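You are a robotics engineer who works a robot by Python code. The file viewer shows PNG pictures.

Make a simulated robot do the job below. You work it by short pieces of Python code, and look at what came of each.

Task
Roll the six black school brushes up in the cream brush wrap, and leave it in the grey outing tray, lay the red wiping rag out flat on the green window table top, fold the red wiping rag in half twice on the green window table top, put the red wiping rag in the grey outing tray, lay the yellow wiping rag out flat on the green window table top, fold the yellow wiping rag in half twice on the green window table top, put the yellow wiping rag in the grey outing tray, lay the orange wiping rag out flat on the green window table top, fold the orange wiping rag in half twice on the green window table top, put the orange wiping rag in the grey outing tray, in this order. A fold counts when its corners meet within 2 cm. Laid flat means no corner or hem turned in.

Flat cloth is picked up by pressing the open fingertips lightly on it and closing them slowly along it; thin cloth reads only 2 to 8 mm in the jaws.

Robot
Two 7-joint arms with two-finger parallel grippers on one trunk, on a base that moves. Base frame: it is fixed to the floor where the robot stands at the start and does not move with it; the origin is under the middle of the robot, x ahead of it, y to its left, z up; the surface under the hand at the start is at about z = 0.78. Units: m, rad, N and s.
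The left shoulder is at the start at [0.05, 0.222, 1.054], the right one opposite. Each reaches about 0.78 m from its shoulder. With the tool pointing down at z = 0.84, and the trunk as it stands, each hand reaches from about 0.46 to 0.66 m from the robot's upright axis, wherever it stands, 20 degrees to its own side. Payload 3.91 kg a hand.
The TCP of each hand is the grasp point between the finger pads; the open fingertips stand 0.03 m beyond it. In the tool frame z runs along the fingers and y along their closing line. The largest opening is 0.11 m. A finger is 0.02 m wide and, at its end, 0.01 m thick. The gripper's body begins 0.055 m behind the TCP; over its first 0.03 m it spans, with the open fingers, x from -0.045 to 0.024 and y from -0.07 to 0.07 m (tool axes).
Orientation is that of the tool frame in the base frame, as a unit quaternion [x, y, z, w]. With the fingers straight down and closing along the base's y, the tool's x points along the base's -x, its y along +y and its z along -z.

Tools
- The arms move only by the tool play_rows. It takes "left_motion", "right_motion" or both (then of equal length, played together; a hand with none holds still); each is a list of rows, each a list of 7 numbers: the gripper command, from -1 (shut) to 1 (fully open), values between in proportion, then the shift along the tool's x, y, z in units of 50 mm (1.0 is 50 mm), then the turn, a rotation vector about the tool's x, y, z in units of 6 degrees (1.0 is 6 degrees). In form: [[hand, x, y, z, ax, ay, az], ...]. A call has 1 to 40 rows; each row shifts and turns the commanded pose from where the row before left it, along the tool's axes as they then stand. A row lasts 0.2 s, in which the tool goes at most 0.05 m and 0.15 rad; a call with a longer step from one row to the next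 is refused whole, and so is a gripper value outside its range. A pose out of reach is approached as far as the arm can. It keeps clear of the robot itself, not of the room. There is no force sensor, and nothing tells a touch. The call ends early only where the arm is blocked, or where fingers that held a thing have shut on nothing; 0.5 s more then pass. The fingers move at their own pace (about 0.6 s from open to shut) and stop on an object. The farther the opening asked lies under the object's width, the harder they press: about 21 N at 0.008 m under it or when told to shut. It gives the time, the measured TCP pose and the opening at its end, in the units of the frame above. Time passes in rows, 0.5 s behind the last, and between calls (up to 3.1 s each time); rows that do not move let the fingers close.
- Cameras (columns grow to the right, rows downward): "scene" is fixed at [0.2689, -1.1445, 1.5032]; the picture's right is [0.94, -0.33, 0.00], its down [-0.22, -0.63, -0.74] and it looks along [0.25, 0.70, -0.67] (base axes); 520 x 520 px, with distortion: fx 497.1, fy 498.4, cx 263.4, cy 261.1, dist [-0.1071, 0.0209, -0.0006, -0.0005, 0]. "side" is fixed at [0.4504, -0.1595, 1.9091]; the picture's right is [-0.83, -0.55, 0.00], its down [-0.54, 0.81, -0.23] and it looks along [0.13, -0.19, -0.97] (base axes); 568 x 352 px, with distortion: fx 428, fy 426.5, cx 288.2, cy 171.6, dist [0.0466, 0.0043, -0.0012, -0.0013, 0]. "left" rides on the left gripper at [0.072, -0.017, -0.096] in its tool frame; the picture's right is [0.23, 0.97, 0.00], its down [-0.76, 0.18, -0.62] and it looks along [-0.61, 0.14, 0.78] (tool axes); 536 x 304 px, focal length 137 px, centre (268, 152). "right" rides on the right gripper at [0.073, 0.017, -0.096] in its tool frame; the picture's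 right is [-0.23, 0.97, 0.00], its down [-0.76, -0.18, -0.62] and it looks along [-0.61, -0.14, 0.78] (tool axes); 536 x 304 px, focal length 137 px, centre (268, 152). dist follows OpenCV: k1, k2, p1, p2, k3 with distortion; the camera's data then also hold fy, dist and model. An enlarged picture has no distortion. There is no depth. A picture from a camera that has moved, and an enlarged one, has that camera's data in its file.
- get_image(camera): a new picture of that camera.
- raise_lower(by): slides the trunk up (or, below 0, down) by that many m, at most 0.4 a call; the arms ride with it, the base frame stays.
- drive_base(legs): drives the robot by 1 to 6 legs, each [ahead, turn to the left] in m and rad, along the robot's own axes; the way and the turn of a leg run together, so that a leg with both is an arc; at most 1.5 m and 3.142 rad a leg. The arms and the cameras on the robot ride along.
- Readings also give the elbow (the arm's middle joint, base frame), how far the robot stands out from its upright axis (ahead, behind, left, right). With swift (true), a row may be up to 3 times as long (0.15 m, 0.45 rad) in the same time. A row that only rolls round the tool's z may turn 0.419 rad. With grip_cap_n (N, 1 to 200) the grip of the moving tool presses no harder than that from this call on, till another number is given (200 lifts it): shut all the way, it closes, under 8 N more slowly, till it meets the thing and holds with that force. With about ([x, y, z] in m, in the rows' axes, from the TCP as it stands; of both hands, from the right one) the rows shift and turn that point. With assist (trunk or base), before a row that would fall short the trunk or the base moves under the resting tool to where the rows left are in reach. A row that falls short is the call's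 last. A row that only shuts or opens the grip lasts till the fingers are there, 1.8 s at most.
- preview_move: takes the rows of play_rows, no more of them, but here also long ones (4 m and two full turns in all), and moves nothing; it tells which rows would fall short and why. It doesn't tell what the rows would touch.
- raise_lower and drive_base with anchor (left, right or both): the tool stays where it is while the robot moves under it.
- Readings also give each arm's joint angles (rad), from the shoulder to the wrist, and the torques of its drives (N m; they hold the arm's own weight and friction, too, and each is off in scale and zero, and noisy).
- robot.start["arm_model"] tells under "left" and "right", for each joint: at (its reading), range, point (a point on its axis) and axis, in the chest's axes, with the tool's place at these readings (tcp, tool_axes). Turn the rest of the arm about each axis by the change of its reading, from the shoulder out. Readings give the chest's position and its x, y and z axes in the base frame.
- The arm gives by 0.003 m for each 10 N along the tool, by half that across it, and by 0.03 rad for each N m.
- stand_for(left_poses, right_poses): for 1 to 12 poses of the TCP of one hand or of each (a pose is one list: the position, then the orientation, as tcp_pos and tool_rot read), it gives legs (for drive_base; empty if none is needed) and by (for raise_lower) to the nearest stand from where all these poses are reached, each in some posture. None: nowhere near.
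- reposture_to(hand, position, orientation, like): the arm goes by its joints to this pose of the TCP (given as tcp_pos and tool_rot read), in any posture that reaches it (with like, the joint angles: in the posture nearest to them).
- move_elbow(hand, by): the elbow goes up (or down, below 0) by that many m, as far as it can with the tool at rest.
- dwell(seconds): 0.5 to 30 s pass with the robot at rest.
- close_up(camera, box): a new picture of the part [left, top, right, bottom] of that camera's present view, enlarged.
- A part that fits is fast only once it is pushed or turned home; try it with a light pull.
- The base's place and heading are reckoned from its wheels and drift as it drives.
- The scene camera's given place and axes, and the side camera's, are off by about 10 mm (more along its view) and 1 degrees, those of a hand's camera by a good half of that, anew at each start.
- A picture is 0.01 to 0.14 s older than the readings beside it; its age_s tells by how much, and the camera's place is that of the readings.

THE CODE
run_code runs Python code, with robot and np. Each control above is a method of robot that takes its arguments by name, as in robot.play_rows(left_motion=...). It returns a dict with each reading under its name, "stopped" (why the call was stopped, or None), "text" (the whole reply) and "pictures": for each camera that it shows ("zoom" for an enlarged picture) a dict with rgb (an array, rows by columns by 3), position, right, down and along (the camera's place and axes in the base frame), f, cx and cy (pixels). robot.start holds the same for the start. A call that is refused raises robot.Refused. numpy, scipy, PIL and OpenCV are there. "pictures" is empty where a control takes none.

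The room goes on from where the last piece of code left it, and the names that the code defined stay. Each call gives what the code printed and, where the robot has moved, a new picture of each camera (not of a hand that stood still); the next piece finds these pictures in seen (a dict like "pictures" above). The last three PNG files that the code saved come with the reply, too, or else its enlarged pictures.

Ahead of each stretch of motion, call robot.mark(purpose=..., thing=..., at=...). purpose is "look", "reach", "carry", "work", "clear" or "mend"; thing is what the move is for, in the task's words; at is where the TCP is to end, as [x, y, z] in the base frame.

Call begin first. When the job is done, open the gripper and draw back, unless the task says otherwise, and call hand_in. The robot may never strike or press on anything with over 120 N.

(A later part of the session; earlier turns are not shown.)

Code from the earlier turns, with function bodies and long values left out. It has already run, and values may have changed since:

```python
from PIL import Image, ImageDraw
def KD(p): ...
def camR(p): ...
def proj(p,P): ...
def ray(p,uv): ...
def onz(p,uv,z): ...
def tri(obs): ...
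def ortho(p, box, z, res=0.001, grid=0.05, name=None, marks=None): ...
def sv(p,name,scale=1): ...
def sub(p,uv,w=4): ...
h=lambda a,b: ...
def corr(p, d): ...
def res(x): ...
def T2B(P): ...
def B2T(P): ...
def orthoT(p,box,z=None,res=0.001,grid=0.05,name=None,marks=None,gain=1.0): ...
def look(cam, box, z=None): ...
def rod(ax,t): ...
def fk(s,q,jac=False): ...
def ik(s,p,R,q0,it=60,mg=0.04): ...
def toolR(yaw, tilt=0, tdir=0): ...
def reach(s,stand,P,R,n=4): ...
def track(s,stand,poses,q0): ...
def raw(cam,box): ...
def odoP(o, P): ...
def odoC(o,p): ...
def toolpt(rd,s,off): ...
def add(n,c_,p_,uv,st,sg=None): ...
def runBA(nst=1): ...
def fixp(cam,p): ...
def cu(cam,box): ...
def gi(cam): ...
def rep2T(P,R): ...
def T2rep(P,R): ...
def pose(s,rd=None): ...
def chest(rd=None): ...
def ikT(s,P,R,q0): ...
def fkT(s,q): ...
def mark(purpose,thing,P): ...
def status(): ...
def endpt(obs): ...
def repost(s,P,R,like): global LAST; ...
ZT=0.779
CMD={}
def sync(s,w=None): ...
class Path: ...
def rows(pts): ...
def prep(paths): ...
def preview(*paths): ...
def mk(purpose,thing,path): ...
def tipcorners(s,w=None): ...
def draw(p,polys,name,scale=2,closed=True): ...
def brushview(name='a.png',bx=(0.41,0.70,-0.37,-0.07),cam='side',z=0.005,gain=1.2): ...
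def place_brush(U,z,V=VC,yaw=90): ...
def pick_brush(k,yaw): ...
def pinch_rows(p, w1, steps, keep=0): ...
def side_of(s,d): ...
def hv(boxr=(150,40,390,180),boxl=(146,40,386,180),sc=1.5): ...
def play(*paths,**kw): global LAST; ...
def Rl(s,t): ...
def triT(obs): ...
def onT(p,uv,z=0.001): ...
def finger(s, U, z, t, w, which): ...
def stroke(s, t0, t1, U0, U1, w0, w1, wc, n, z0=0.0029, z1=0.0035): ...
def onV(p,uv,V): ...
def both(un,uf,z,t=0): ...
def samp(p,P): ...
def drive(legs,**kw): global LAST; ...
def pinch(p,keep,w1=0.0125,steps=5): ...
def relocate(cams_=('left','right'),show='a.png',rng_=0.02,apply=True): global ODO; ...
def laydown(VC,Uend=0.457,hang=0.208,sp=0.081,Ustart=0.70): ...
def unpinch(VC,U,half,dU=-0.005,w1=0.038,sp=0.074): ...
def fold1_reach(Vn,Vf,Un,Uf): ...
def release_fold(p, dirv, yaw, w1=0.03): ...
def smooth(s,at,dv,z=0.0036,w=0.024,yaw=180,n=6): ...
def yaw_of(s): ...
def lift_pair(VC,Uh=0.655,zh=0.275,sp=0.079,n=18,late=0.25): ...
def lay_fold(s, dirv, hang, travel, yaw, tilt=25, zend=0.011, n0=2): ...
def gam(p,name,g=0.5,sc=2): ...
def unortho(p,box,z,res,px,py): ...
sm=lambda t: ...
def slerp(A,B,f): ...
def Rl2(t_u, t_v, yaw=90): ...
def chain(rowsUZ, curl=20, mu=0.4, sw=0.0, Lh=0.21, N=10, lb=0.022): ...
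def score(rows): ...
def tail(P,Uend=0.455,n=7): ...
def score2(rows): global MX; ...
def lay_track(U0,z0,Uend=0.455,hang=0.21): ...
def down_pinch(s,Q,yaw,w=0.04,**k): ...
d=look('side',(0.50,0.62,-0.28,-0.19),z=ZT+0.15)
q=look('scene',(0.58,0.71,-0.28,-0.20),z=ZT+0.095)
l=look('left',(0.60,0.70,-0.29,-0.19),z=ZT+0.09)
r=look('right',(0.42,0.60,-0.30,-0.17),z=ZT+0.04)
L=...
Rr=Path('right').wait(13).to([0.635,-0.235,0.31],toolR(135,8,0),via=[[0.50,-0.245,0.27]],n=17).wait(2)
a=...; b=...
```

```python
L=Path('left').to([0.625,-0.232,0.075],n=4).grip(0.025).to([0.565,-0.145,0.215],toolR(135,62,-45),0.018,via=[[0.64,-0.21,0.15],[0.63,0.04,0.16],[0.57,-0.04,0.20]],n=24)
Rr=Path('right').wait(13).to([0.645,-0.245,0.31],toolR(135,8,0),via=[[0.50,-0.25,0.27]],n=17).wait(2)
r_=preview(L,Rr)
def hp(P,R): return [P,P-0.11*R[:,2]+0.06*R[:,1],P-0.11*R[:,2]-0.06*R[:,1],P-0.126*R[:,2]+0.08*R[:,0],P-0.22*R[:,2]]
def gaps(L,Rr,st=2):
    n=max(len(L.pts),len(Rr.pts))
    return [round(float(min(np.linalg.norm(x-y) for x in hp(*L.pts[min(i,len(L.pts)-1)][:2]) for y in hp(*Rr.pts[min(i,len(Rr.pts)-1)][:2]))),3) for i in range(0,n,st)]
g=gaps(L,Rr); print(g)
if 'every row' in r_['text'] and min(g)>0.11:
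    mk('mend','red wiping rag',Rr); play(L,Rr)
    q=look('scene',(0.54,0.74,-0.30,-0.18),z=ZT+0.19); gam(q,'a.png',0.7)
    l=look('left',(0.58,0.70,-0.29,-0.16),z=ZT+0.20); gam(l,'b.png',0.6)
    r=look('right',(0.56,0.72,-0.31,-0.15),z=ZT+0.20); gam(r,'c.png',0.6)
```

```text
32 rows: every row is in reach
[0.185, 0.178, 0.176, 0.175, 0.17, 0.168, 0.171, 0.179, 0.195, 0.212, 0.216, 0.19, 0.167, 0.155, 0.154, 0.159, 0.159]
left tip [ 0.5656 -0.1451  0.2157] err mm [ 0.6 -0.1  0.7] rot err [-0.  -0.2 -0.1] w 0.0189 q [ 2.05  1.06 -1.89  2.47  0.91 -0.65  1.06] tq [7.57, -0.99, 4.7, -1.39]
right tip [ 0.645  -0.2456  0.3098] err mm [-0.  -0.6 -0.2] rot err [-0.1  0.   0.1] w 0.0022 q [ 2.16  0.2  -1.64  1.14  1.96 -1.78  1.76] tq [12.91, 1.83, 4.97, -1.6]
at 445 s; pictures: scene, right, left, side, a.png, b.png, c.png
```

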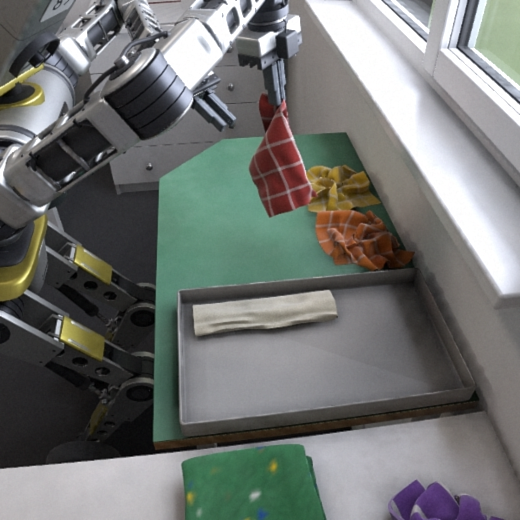

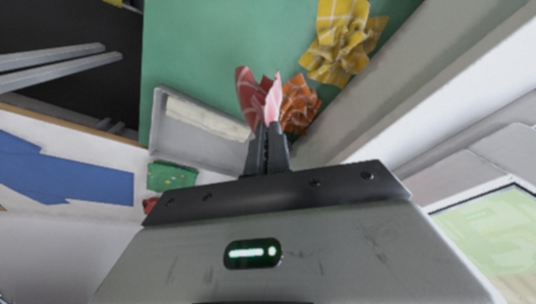

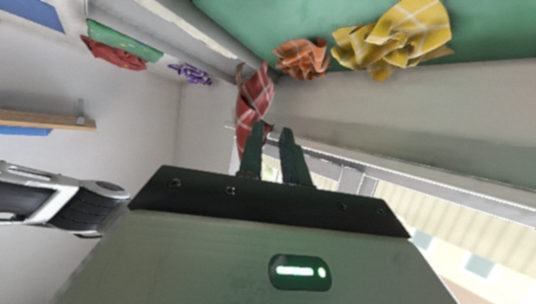

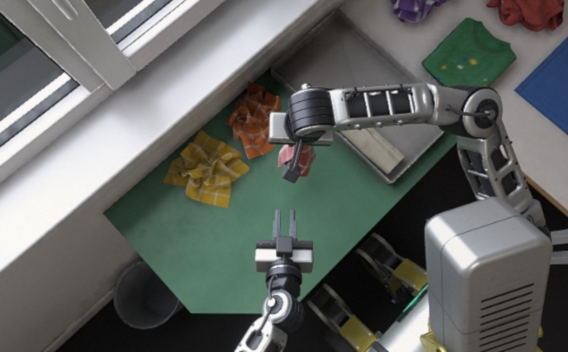

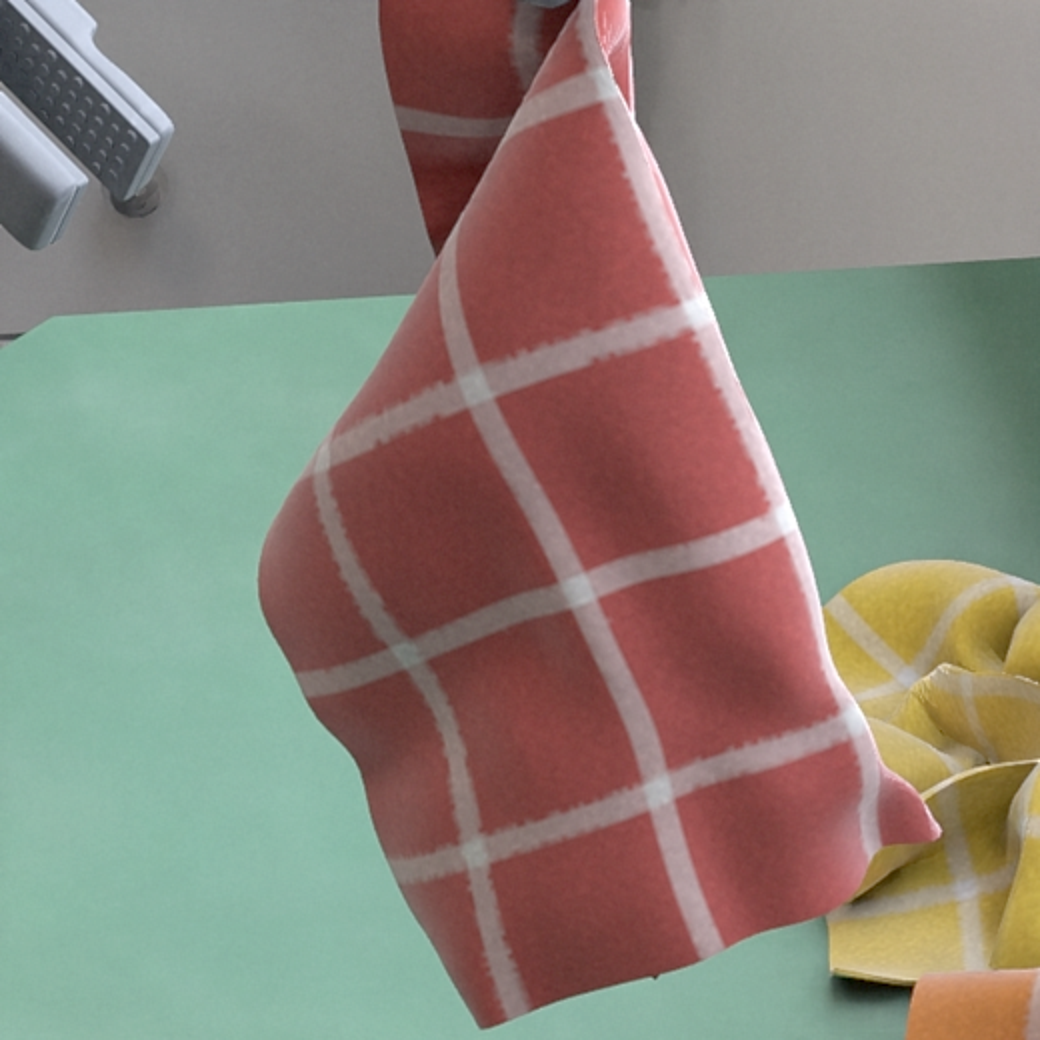

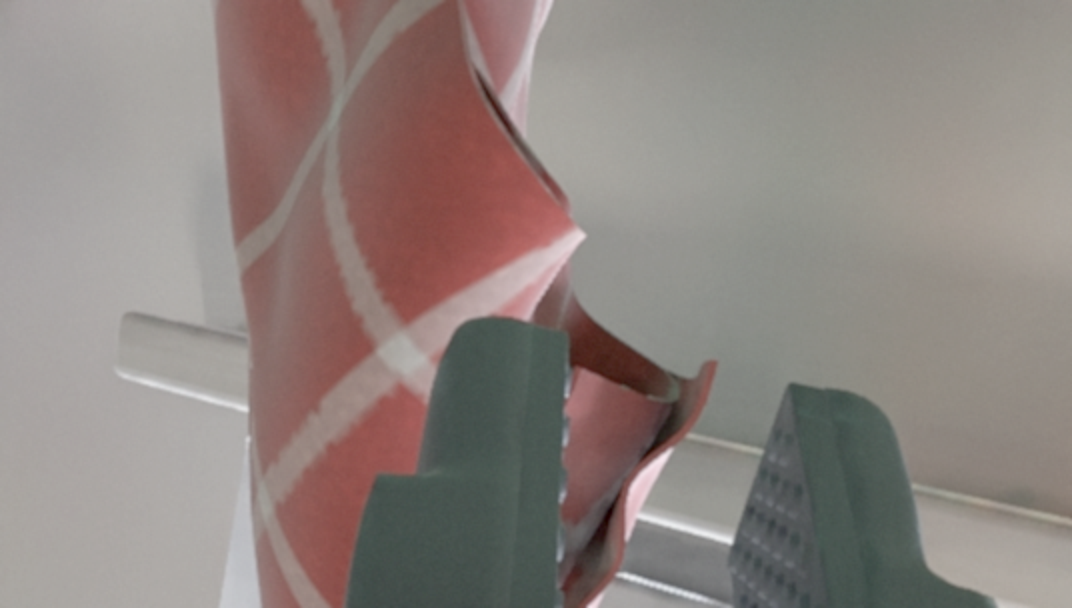

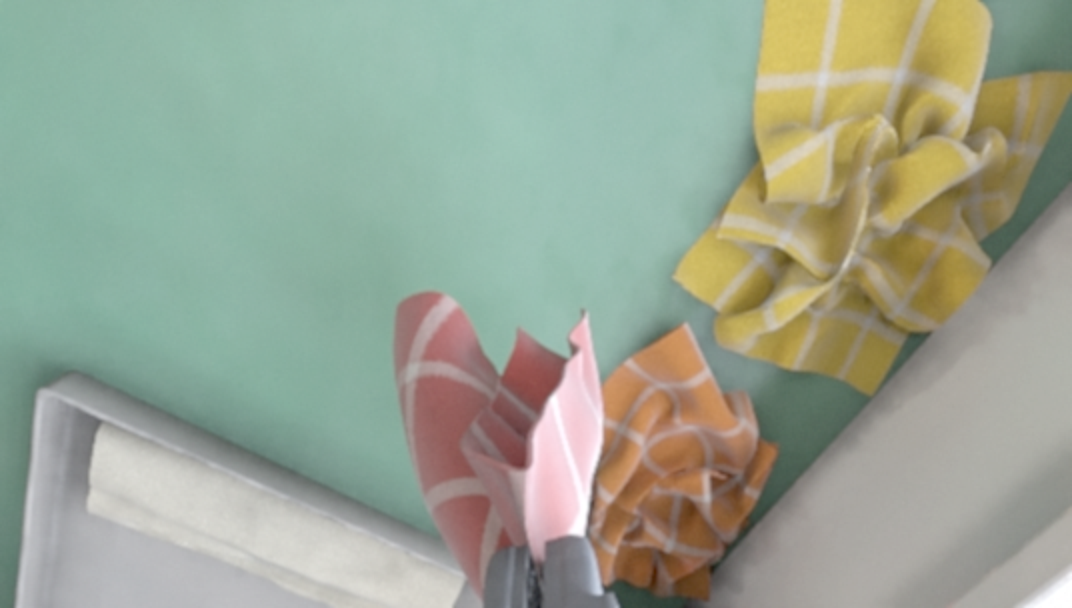

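```python
print('B',triT([(l,h(713,362)),(r,h(584,311))]),'T',triT([(l,h(573,368)),(r,h(518,329))]))
l=look('left',(0.60,0.68,-0.26,-0.17),z=ZT+0.215); gam(l,'b.png',0.6)
r=look('right',(0.60,0.70,-0.27,-0.17),z=ZT+0.21); gam(r,'c.png',0.6)
d=look('side',(0.58,0.70,-0.28,-0.15),z=ZT+0.21); orthoT(d,(0.56,0.70,-0.28,-0.14),z=ZT+0.21,res=0.0002,grid=0.01,name='a.png')
```

```text
B (array([ 0.6489, -0.2019,  0.2032]), array([0.0025, 0.0025])) T (array([ 0.632 , -0.2167,  0.2088]), array([0.0033, 0.0033]))
at 448 s; pictures: b.png, c.png, a.png
```

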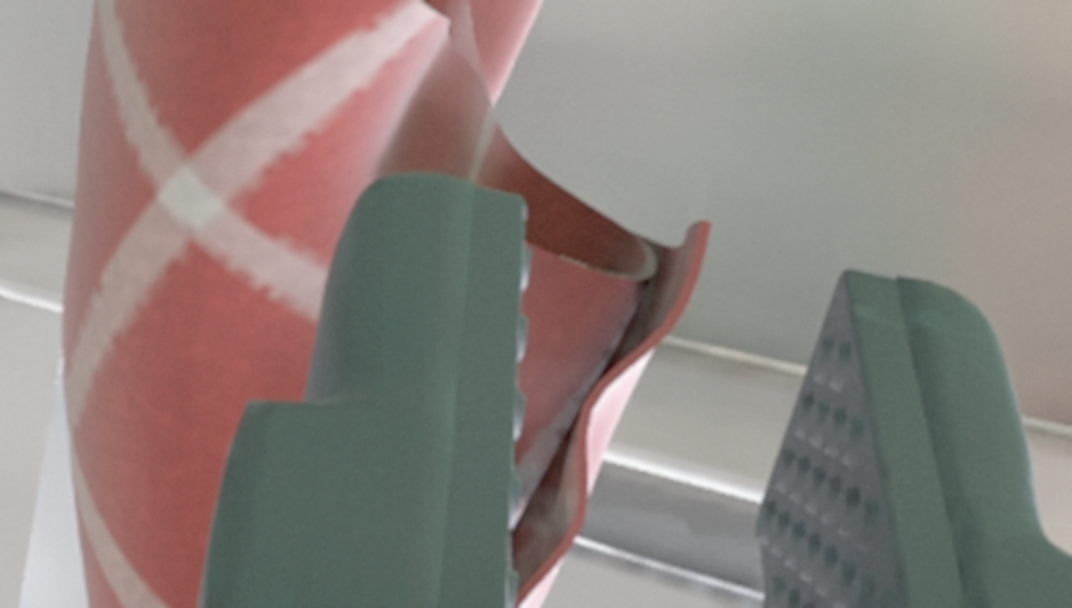

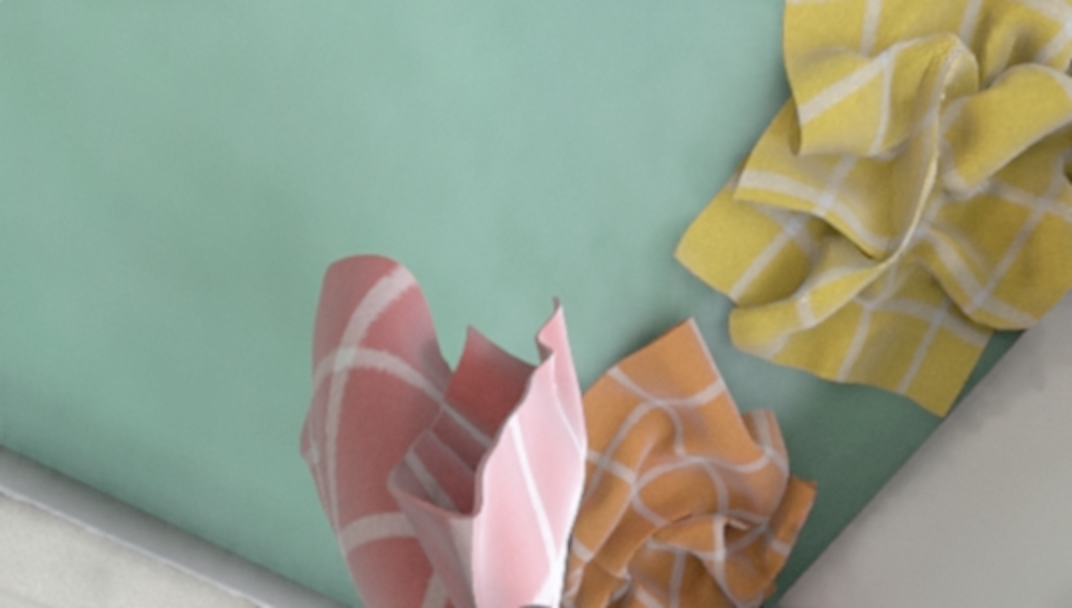

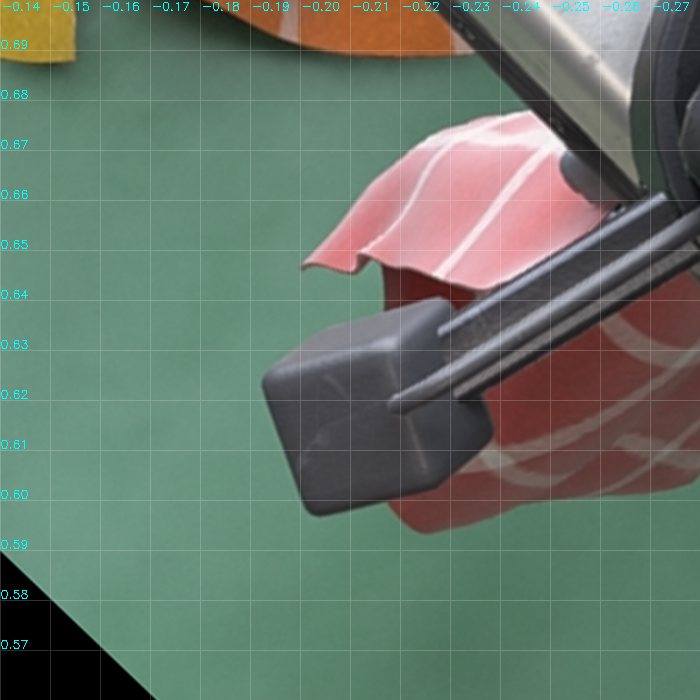

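```python
fs=lambda px,py: unortho(d,(0.56,0.70,-0.28,-0.14),0.21,0.0002,px,py)
print('B',triT([(l,h(703,222)),(r,h(556,297)),(d,fs(300,267))]))
print('kink',triT([(l,h(588,415)),(r,h(537,338)),(d,fs(368,256))]))
print('T',onT(r,h(470,326),0.207), 'T hem',onT(r,h(530,365),0.205))
print('B lower hem',[onT(d,fs(*u),0.198).round(4) for u in ((375,180),(440,130))])
```

```text
B (array([ 0.6478, -0.2022,  0.2022]), array([0.0004, 0.0006, 0.001 ]))
kink (array([ 0.6444, -0.2104,  0.2252]), array([0.0003, 0.0017, 0.0016]))
T [ 0.6317 -0.2187  0.207 ] T hem [ 0.6501 -0.2187  0.205 ]
B lower hem [array([ 0.6665, -0.2171,  0.198 ]), array([ 0.6767, -0.2302,  0.198 ])]
at 448 s; pictures: none, as the robot has not moved
```

```python
hd=-40; e=np.array([np.cos(np.radians(hd)),np.sin(np.radians(hd)),0]); nrm=np.array([-e[1],e[0],0])
Rg=toolR(180+hd,80,hd)
G=np.array([0.6465,-0.2055,0.209])+0.021*e+0.002*nrm-[0.001,0.0005,0.001]
L=Path('left').to(G-0.04*e+[0,0,0.005],Rg,0.015,n=7).to(G,n=5).wait(1).grip(0).wait(1)
r_=preview(L)
if 'every row' in r_['text']:
    mk('mend','red wiping rag',L); play(L)
    l=look('left',(0.63,0.69,-0.25,-0.18),z=ZT+0.205); gam(l,'b.png',0.6)
    r=look('right',(0.60,0.70,-0.27,-0.17),z=ZT+0.21); gam(r,'c.png',0.6)
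```

```text
15 rows: every row is in reach
left tip [ 0.6638 -0.2171  0.2086] err mm [1.  0.8 0.6] rot err [-0.1 -0.1  0.3] w 0.0019 q [ 1.6   0.73 -1.7   2.16  0.09 -0.72  1.54] tq [10.31, 0.37, 5.96, 0.21]
at 452 s; pictures: scene, left, side, b.png, c.png
```

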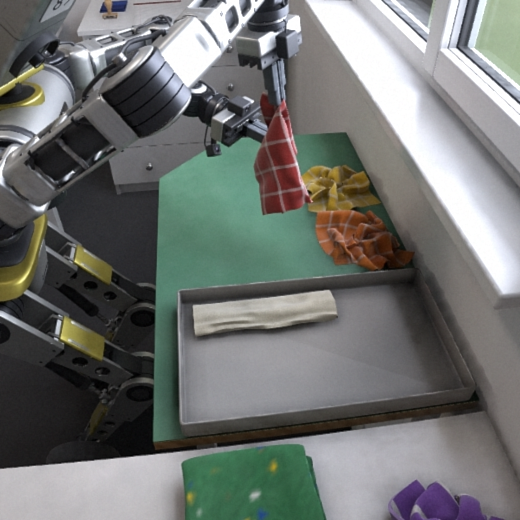

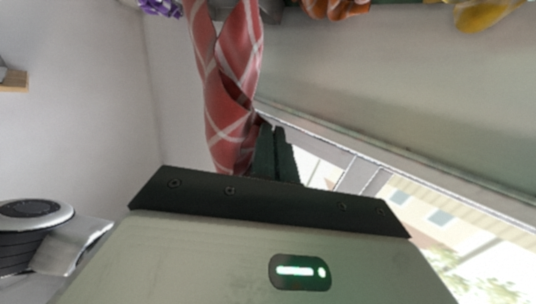

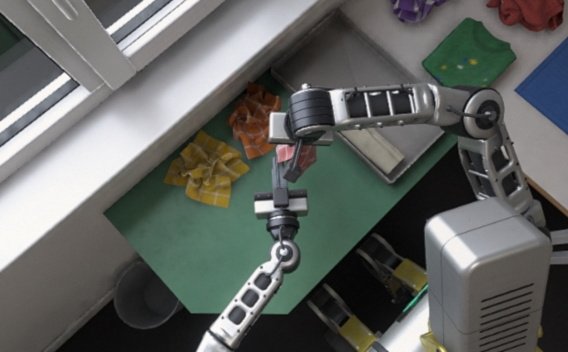

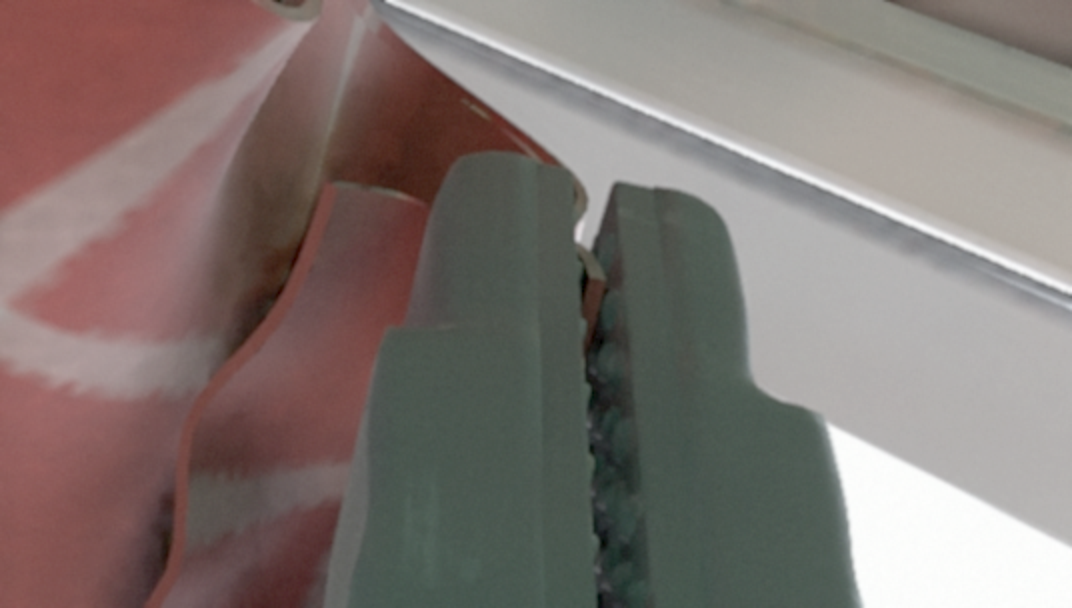

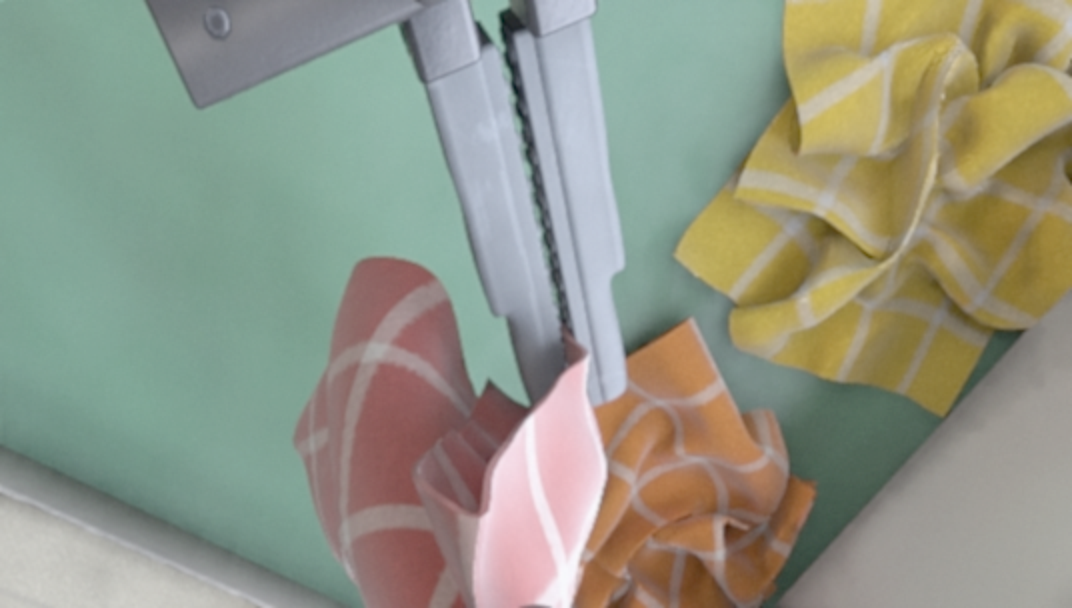

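```python
Rr=Path('right').to([0.64,-0.275,0.285],n=2).grip(0.025).to([0.585,-0.27,0.15],toolR(240,72,60),0.018,via=[[0.62,-0.33,0.33],[0.56,-0.34,0.20]],n=24)
L=Path('left').wait(7).to([0.645,-0.155,0.345],toolR(70,8,-20),via=[[0.645,-0.18,0.27]],n=18).wait(4)
r_=preview(L,Rr); g=gaps(L,Rr); print(g)
if 'every row' in r_['text'] and min(g)>0.07:
    mk('mend','red wiping rag',Rr); play(L,Rr)
    q=look('scene',(0.50,0.78,-0.25,-0.10),z=ZT+0.17); gam(q,'a.png',0.7)
    l=look('left',(0.56,0.74,-0.27,-0.08),z=ZT+0.12); gam(l,'b.png',0.6)
    r=look('right',(0.58,0.72,-0.24,-0.10),z=ZT+0.13); gam(r,'c.png',0.6)
```

```text
29 rows: every row is in reach
[0.107, 0.099, 0.103, 0.114, 0.123, 0.128, 0.132, 0.14, 0.156, 0.176, 0.197, 0.215, 0.229, 0.234, 0.234]
left tip [ 0.646  -0.1546  0.3467] err mm [1.  0.4 1.7] rot err [-0.  -0.2  0.5] w 0.0019 q [ 2.14  0.18 -1.48  1.02  1.89 -1.89 -1.  ] tq [11.75, 1.82, 4.22, -1.56]
right tip [ 0.5849 -0.271   0.1502] err mm [-0.1 -1.   0.2] rot err [-0.3  0.1  0.1] w 0.0192 q [ 1.73  1.17 -1.98  2.28  0.82 -0.1   0.64] tq [9.17, -1.27, 5.89, 0.91]
at 460 s; pictures: scene, right, left, side, a.png, b.png, c.png
```

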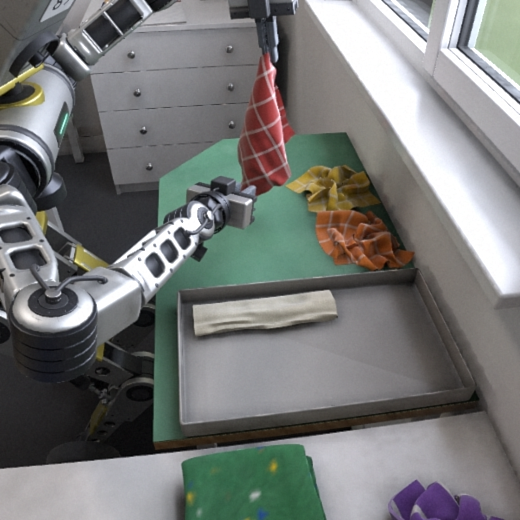

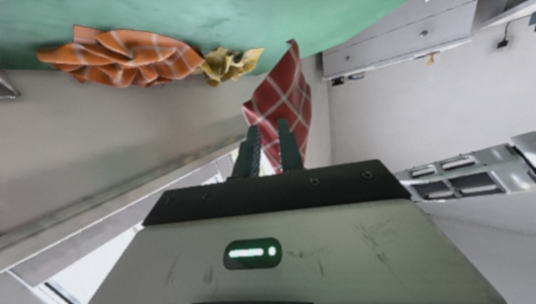

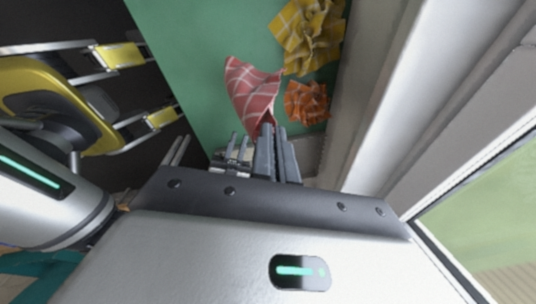

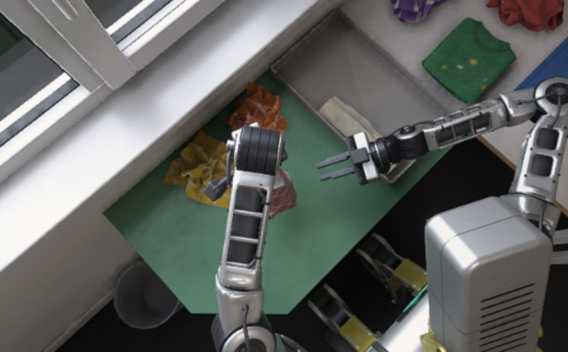

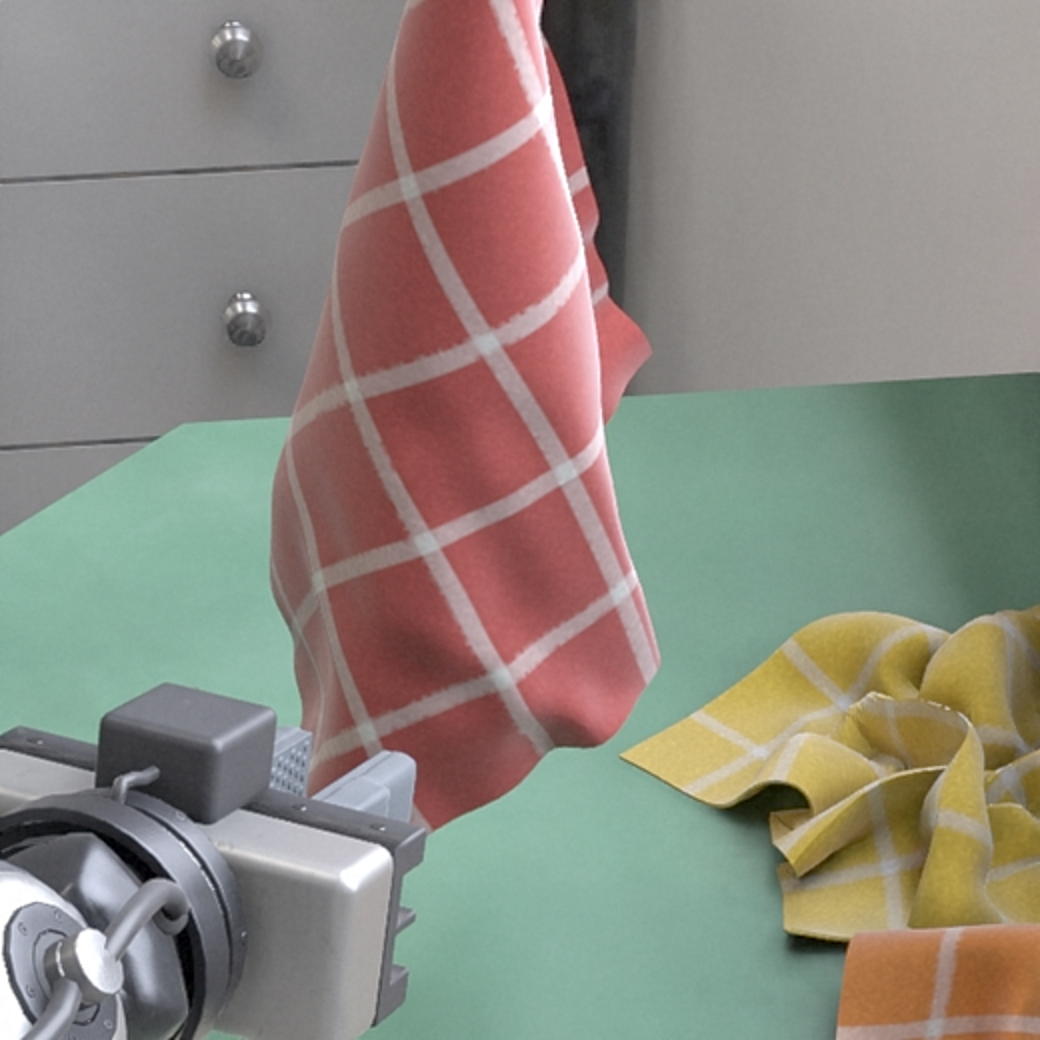

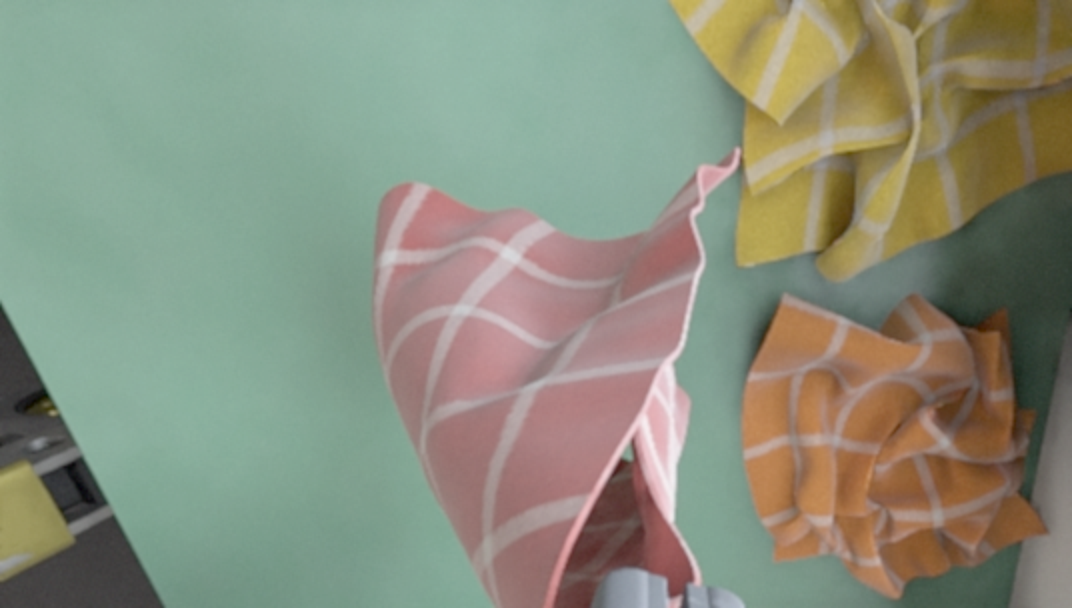

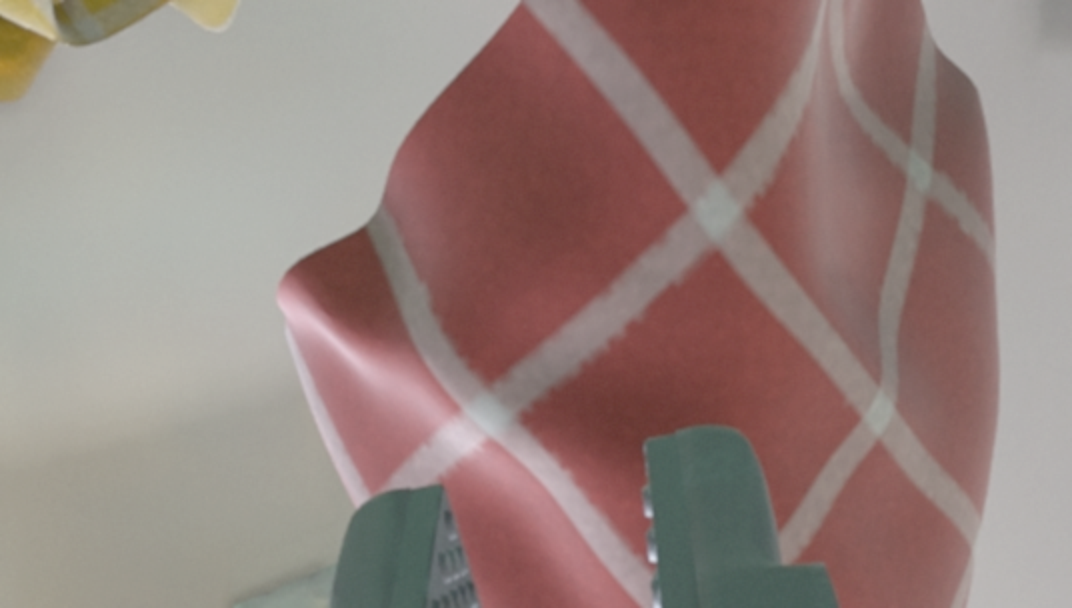

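```python
l=look('left',(0.60,0.72,-0.23,-0.10),z=ZT+0.12); gam(l,'b.png',0.6)
l2=cu('left',[240,95,310,135]); gam(l2,'c.png',0.6)
r=gi('right'); gam(r,'a.png',0.6)
```

```text
at 464 s; pictures: b.png, c.png, a.png
```

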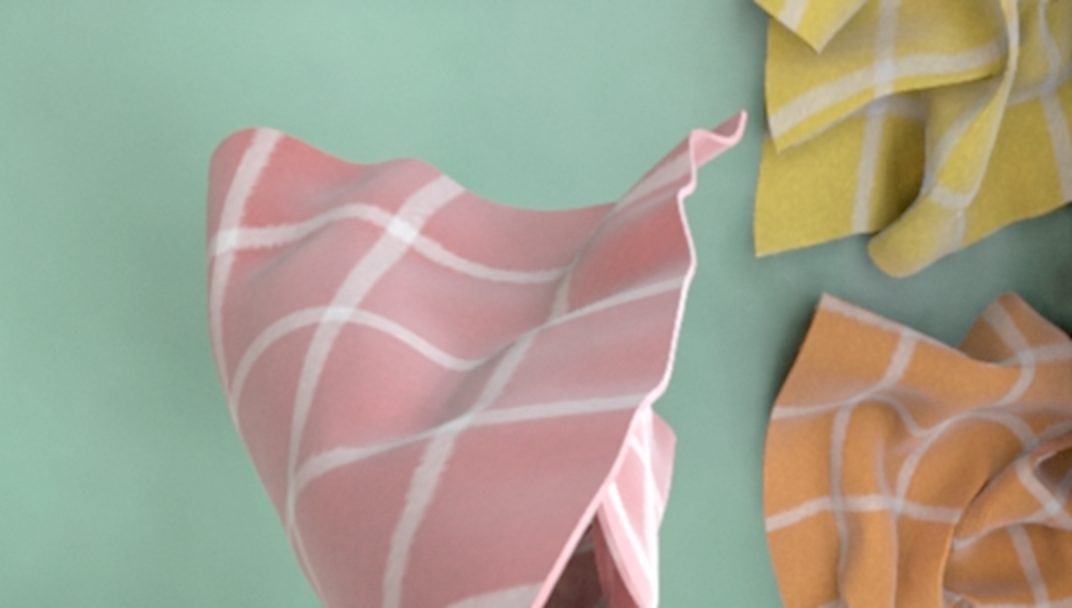

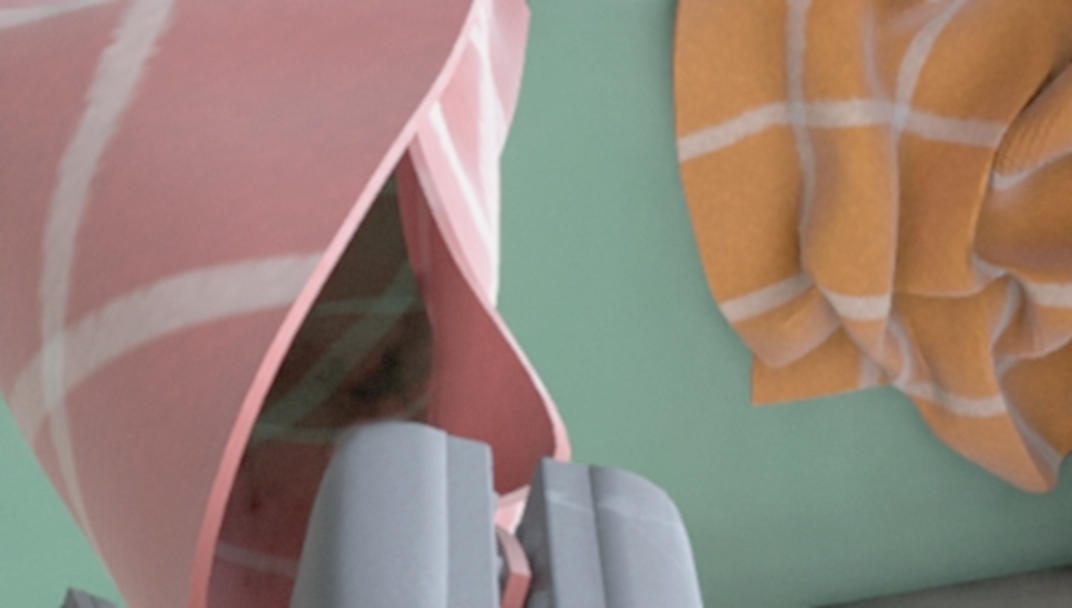

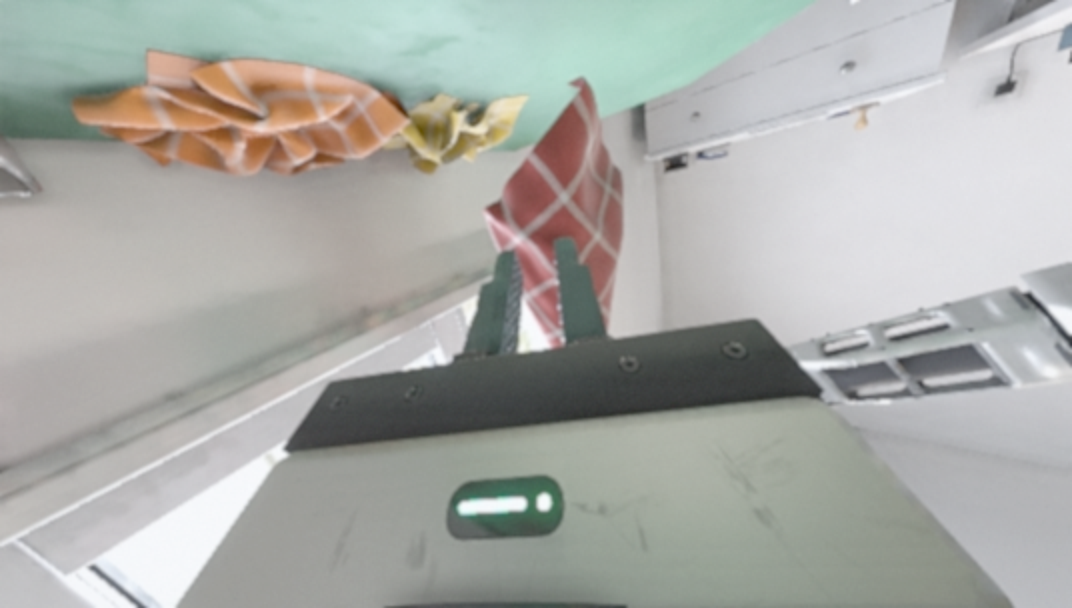

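```python
q=look('scene',(0.60,0.69,-0.18,-0.13),z=ZT+0.33); gam(q,'a.png',0.6)
l2=cu('left',[225,100,305,175]); gam(l2,'c.png',0.6)
q2=look('scene',(0.60,0.74,-0.18,-0.08),z=ZT+0.16); gam(q2,'b.png',0.6)
```

```text
at 464 s; pictures: a.png, c.png, b.png
```

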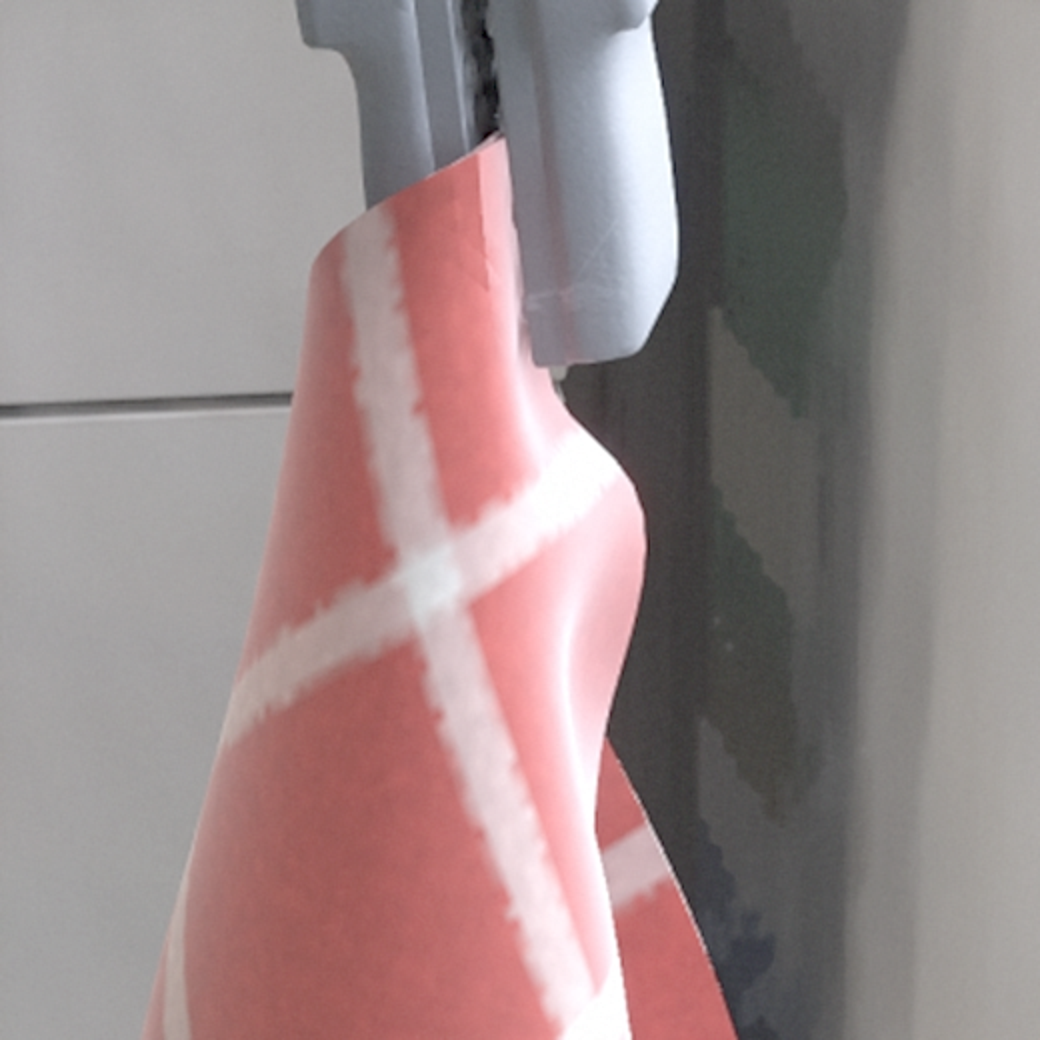

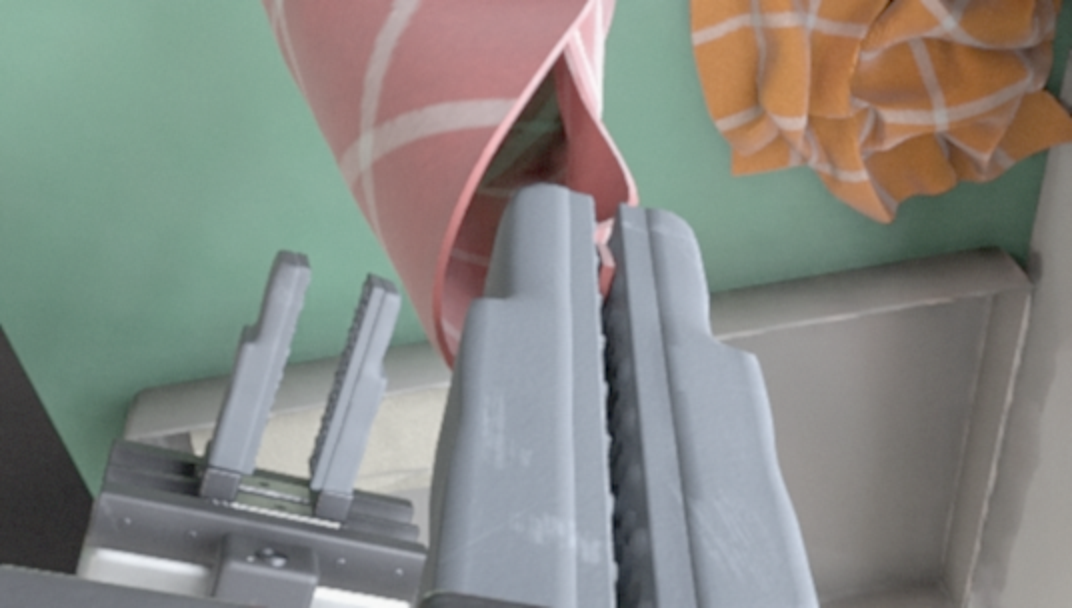

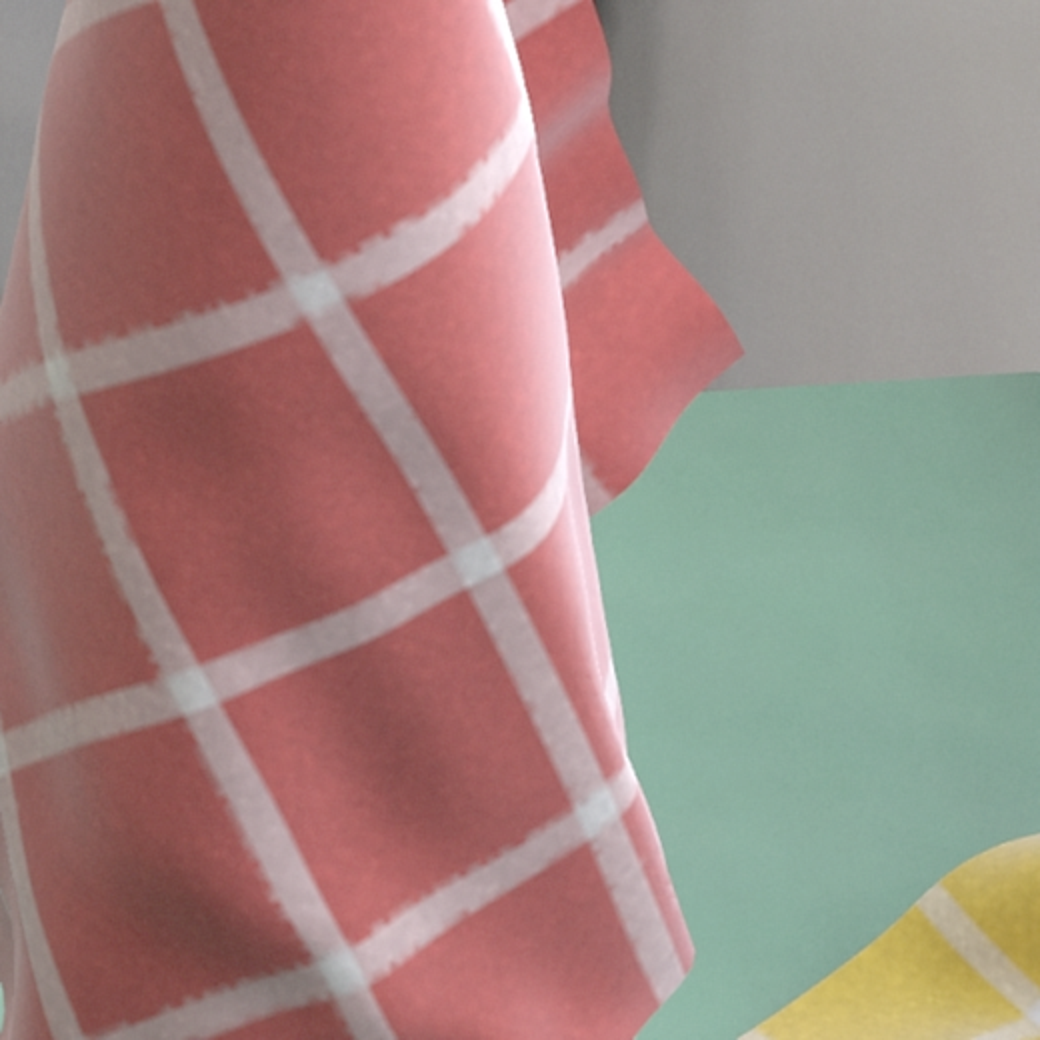

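```python
L=Path('left'); P0=CMD['left'][0]; n=27
for k in range(1,n+1):
    t=k/n; f=np.interp(t,[0,0.1,0.9,1],[0,0.055,0.945,1]); L.add(P0+np.array([0.005,0.005,0])*f,toolR(70+193*f,8,-20),0)
L.wait(2)
r_=preview(L)
if 'every row' in r_['text']:
    mk('mend','red wiping rag',L); play(L)
    gam(gi('scene'),'a.png',0.7)
```

```text
29 rows: every row is in reach
left tip [ 0.6513 -0.1497  0.3465] err mm [1.3 0.3 1.5] rot err [-0.3 -0.1  0. ] w 0.0019 q [ 2.29  0.18 -1.81  1.    2.17 -1.74  2.26] tq [11.69, 1.25, 4.02, -3.16]
at 470 s; pictures: scene, left, side, a.png
```

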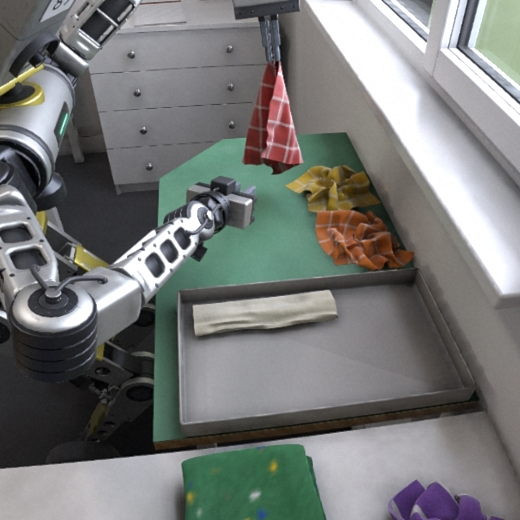

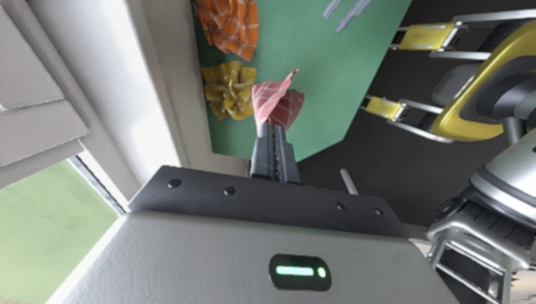

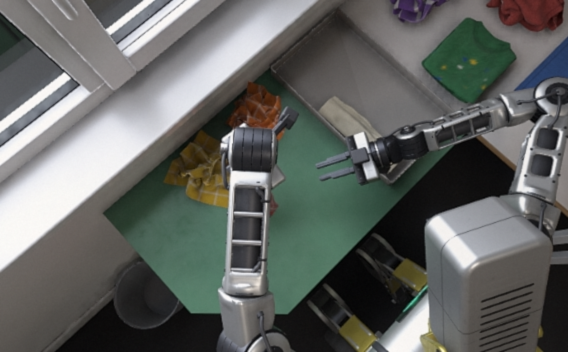

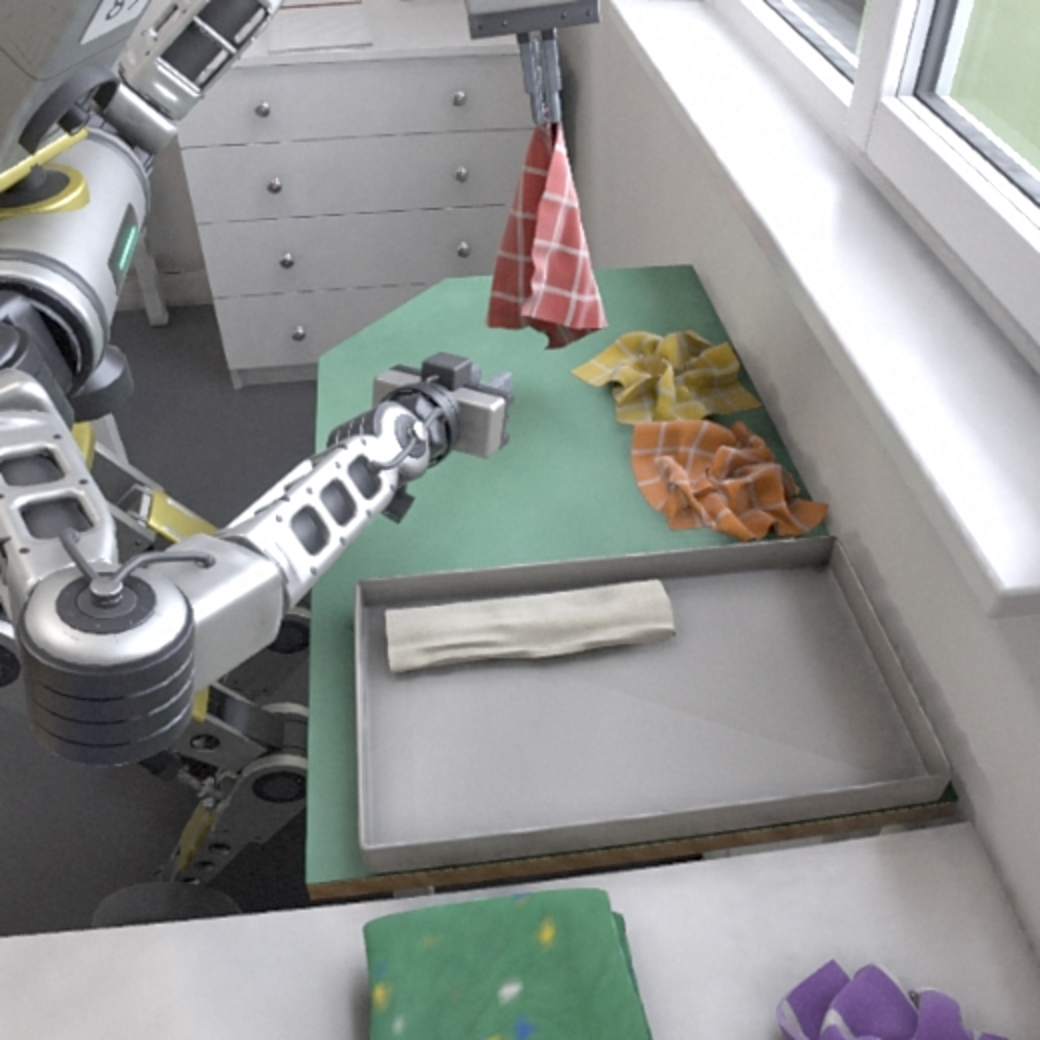

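```python
q=look('scene',(0.54,0.72,-0.26,-0.16),z=ZT+0.15); gam(q,'a.png',0.7)
l=look('left',(0.55,0.72,-0.28,-0.12),z=ZT+0.13); gam(l,'b.png',0.6)
r=look('right',(0.58,0.68,-0.24,-0.16),z=ZT+0.13); gam(r,'c.png',0.6)
```

```text
at 472 s; pictures: a.png, b.png, c.png
```

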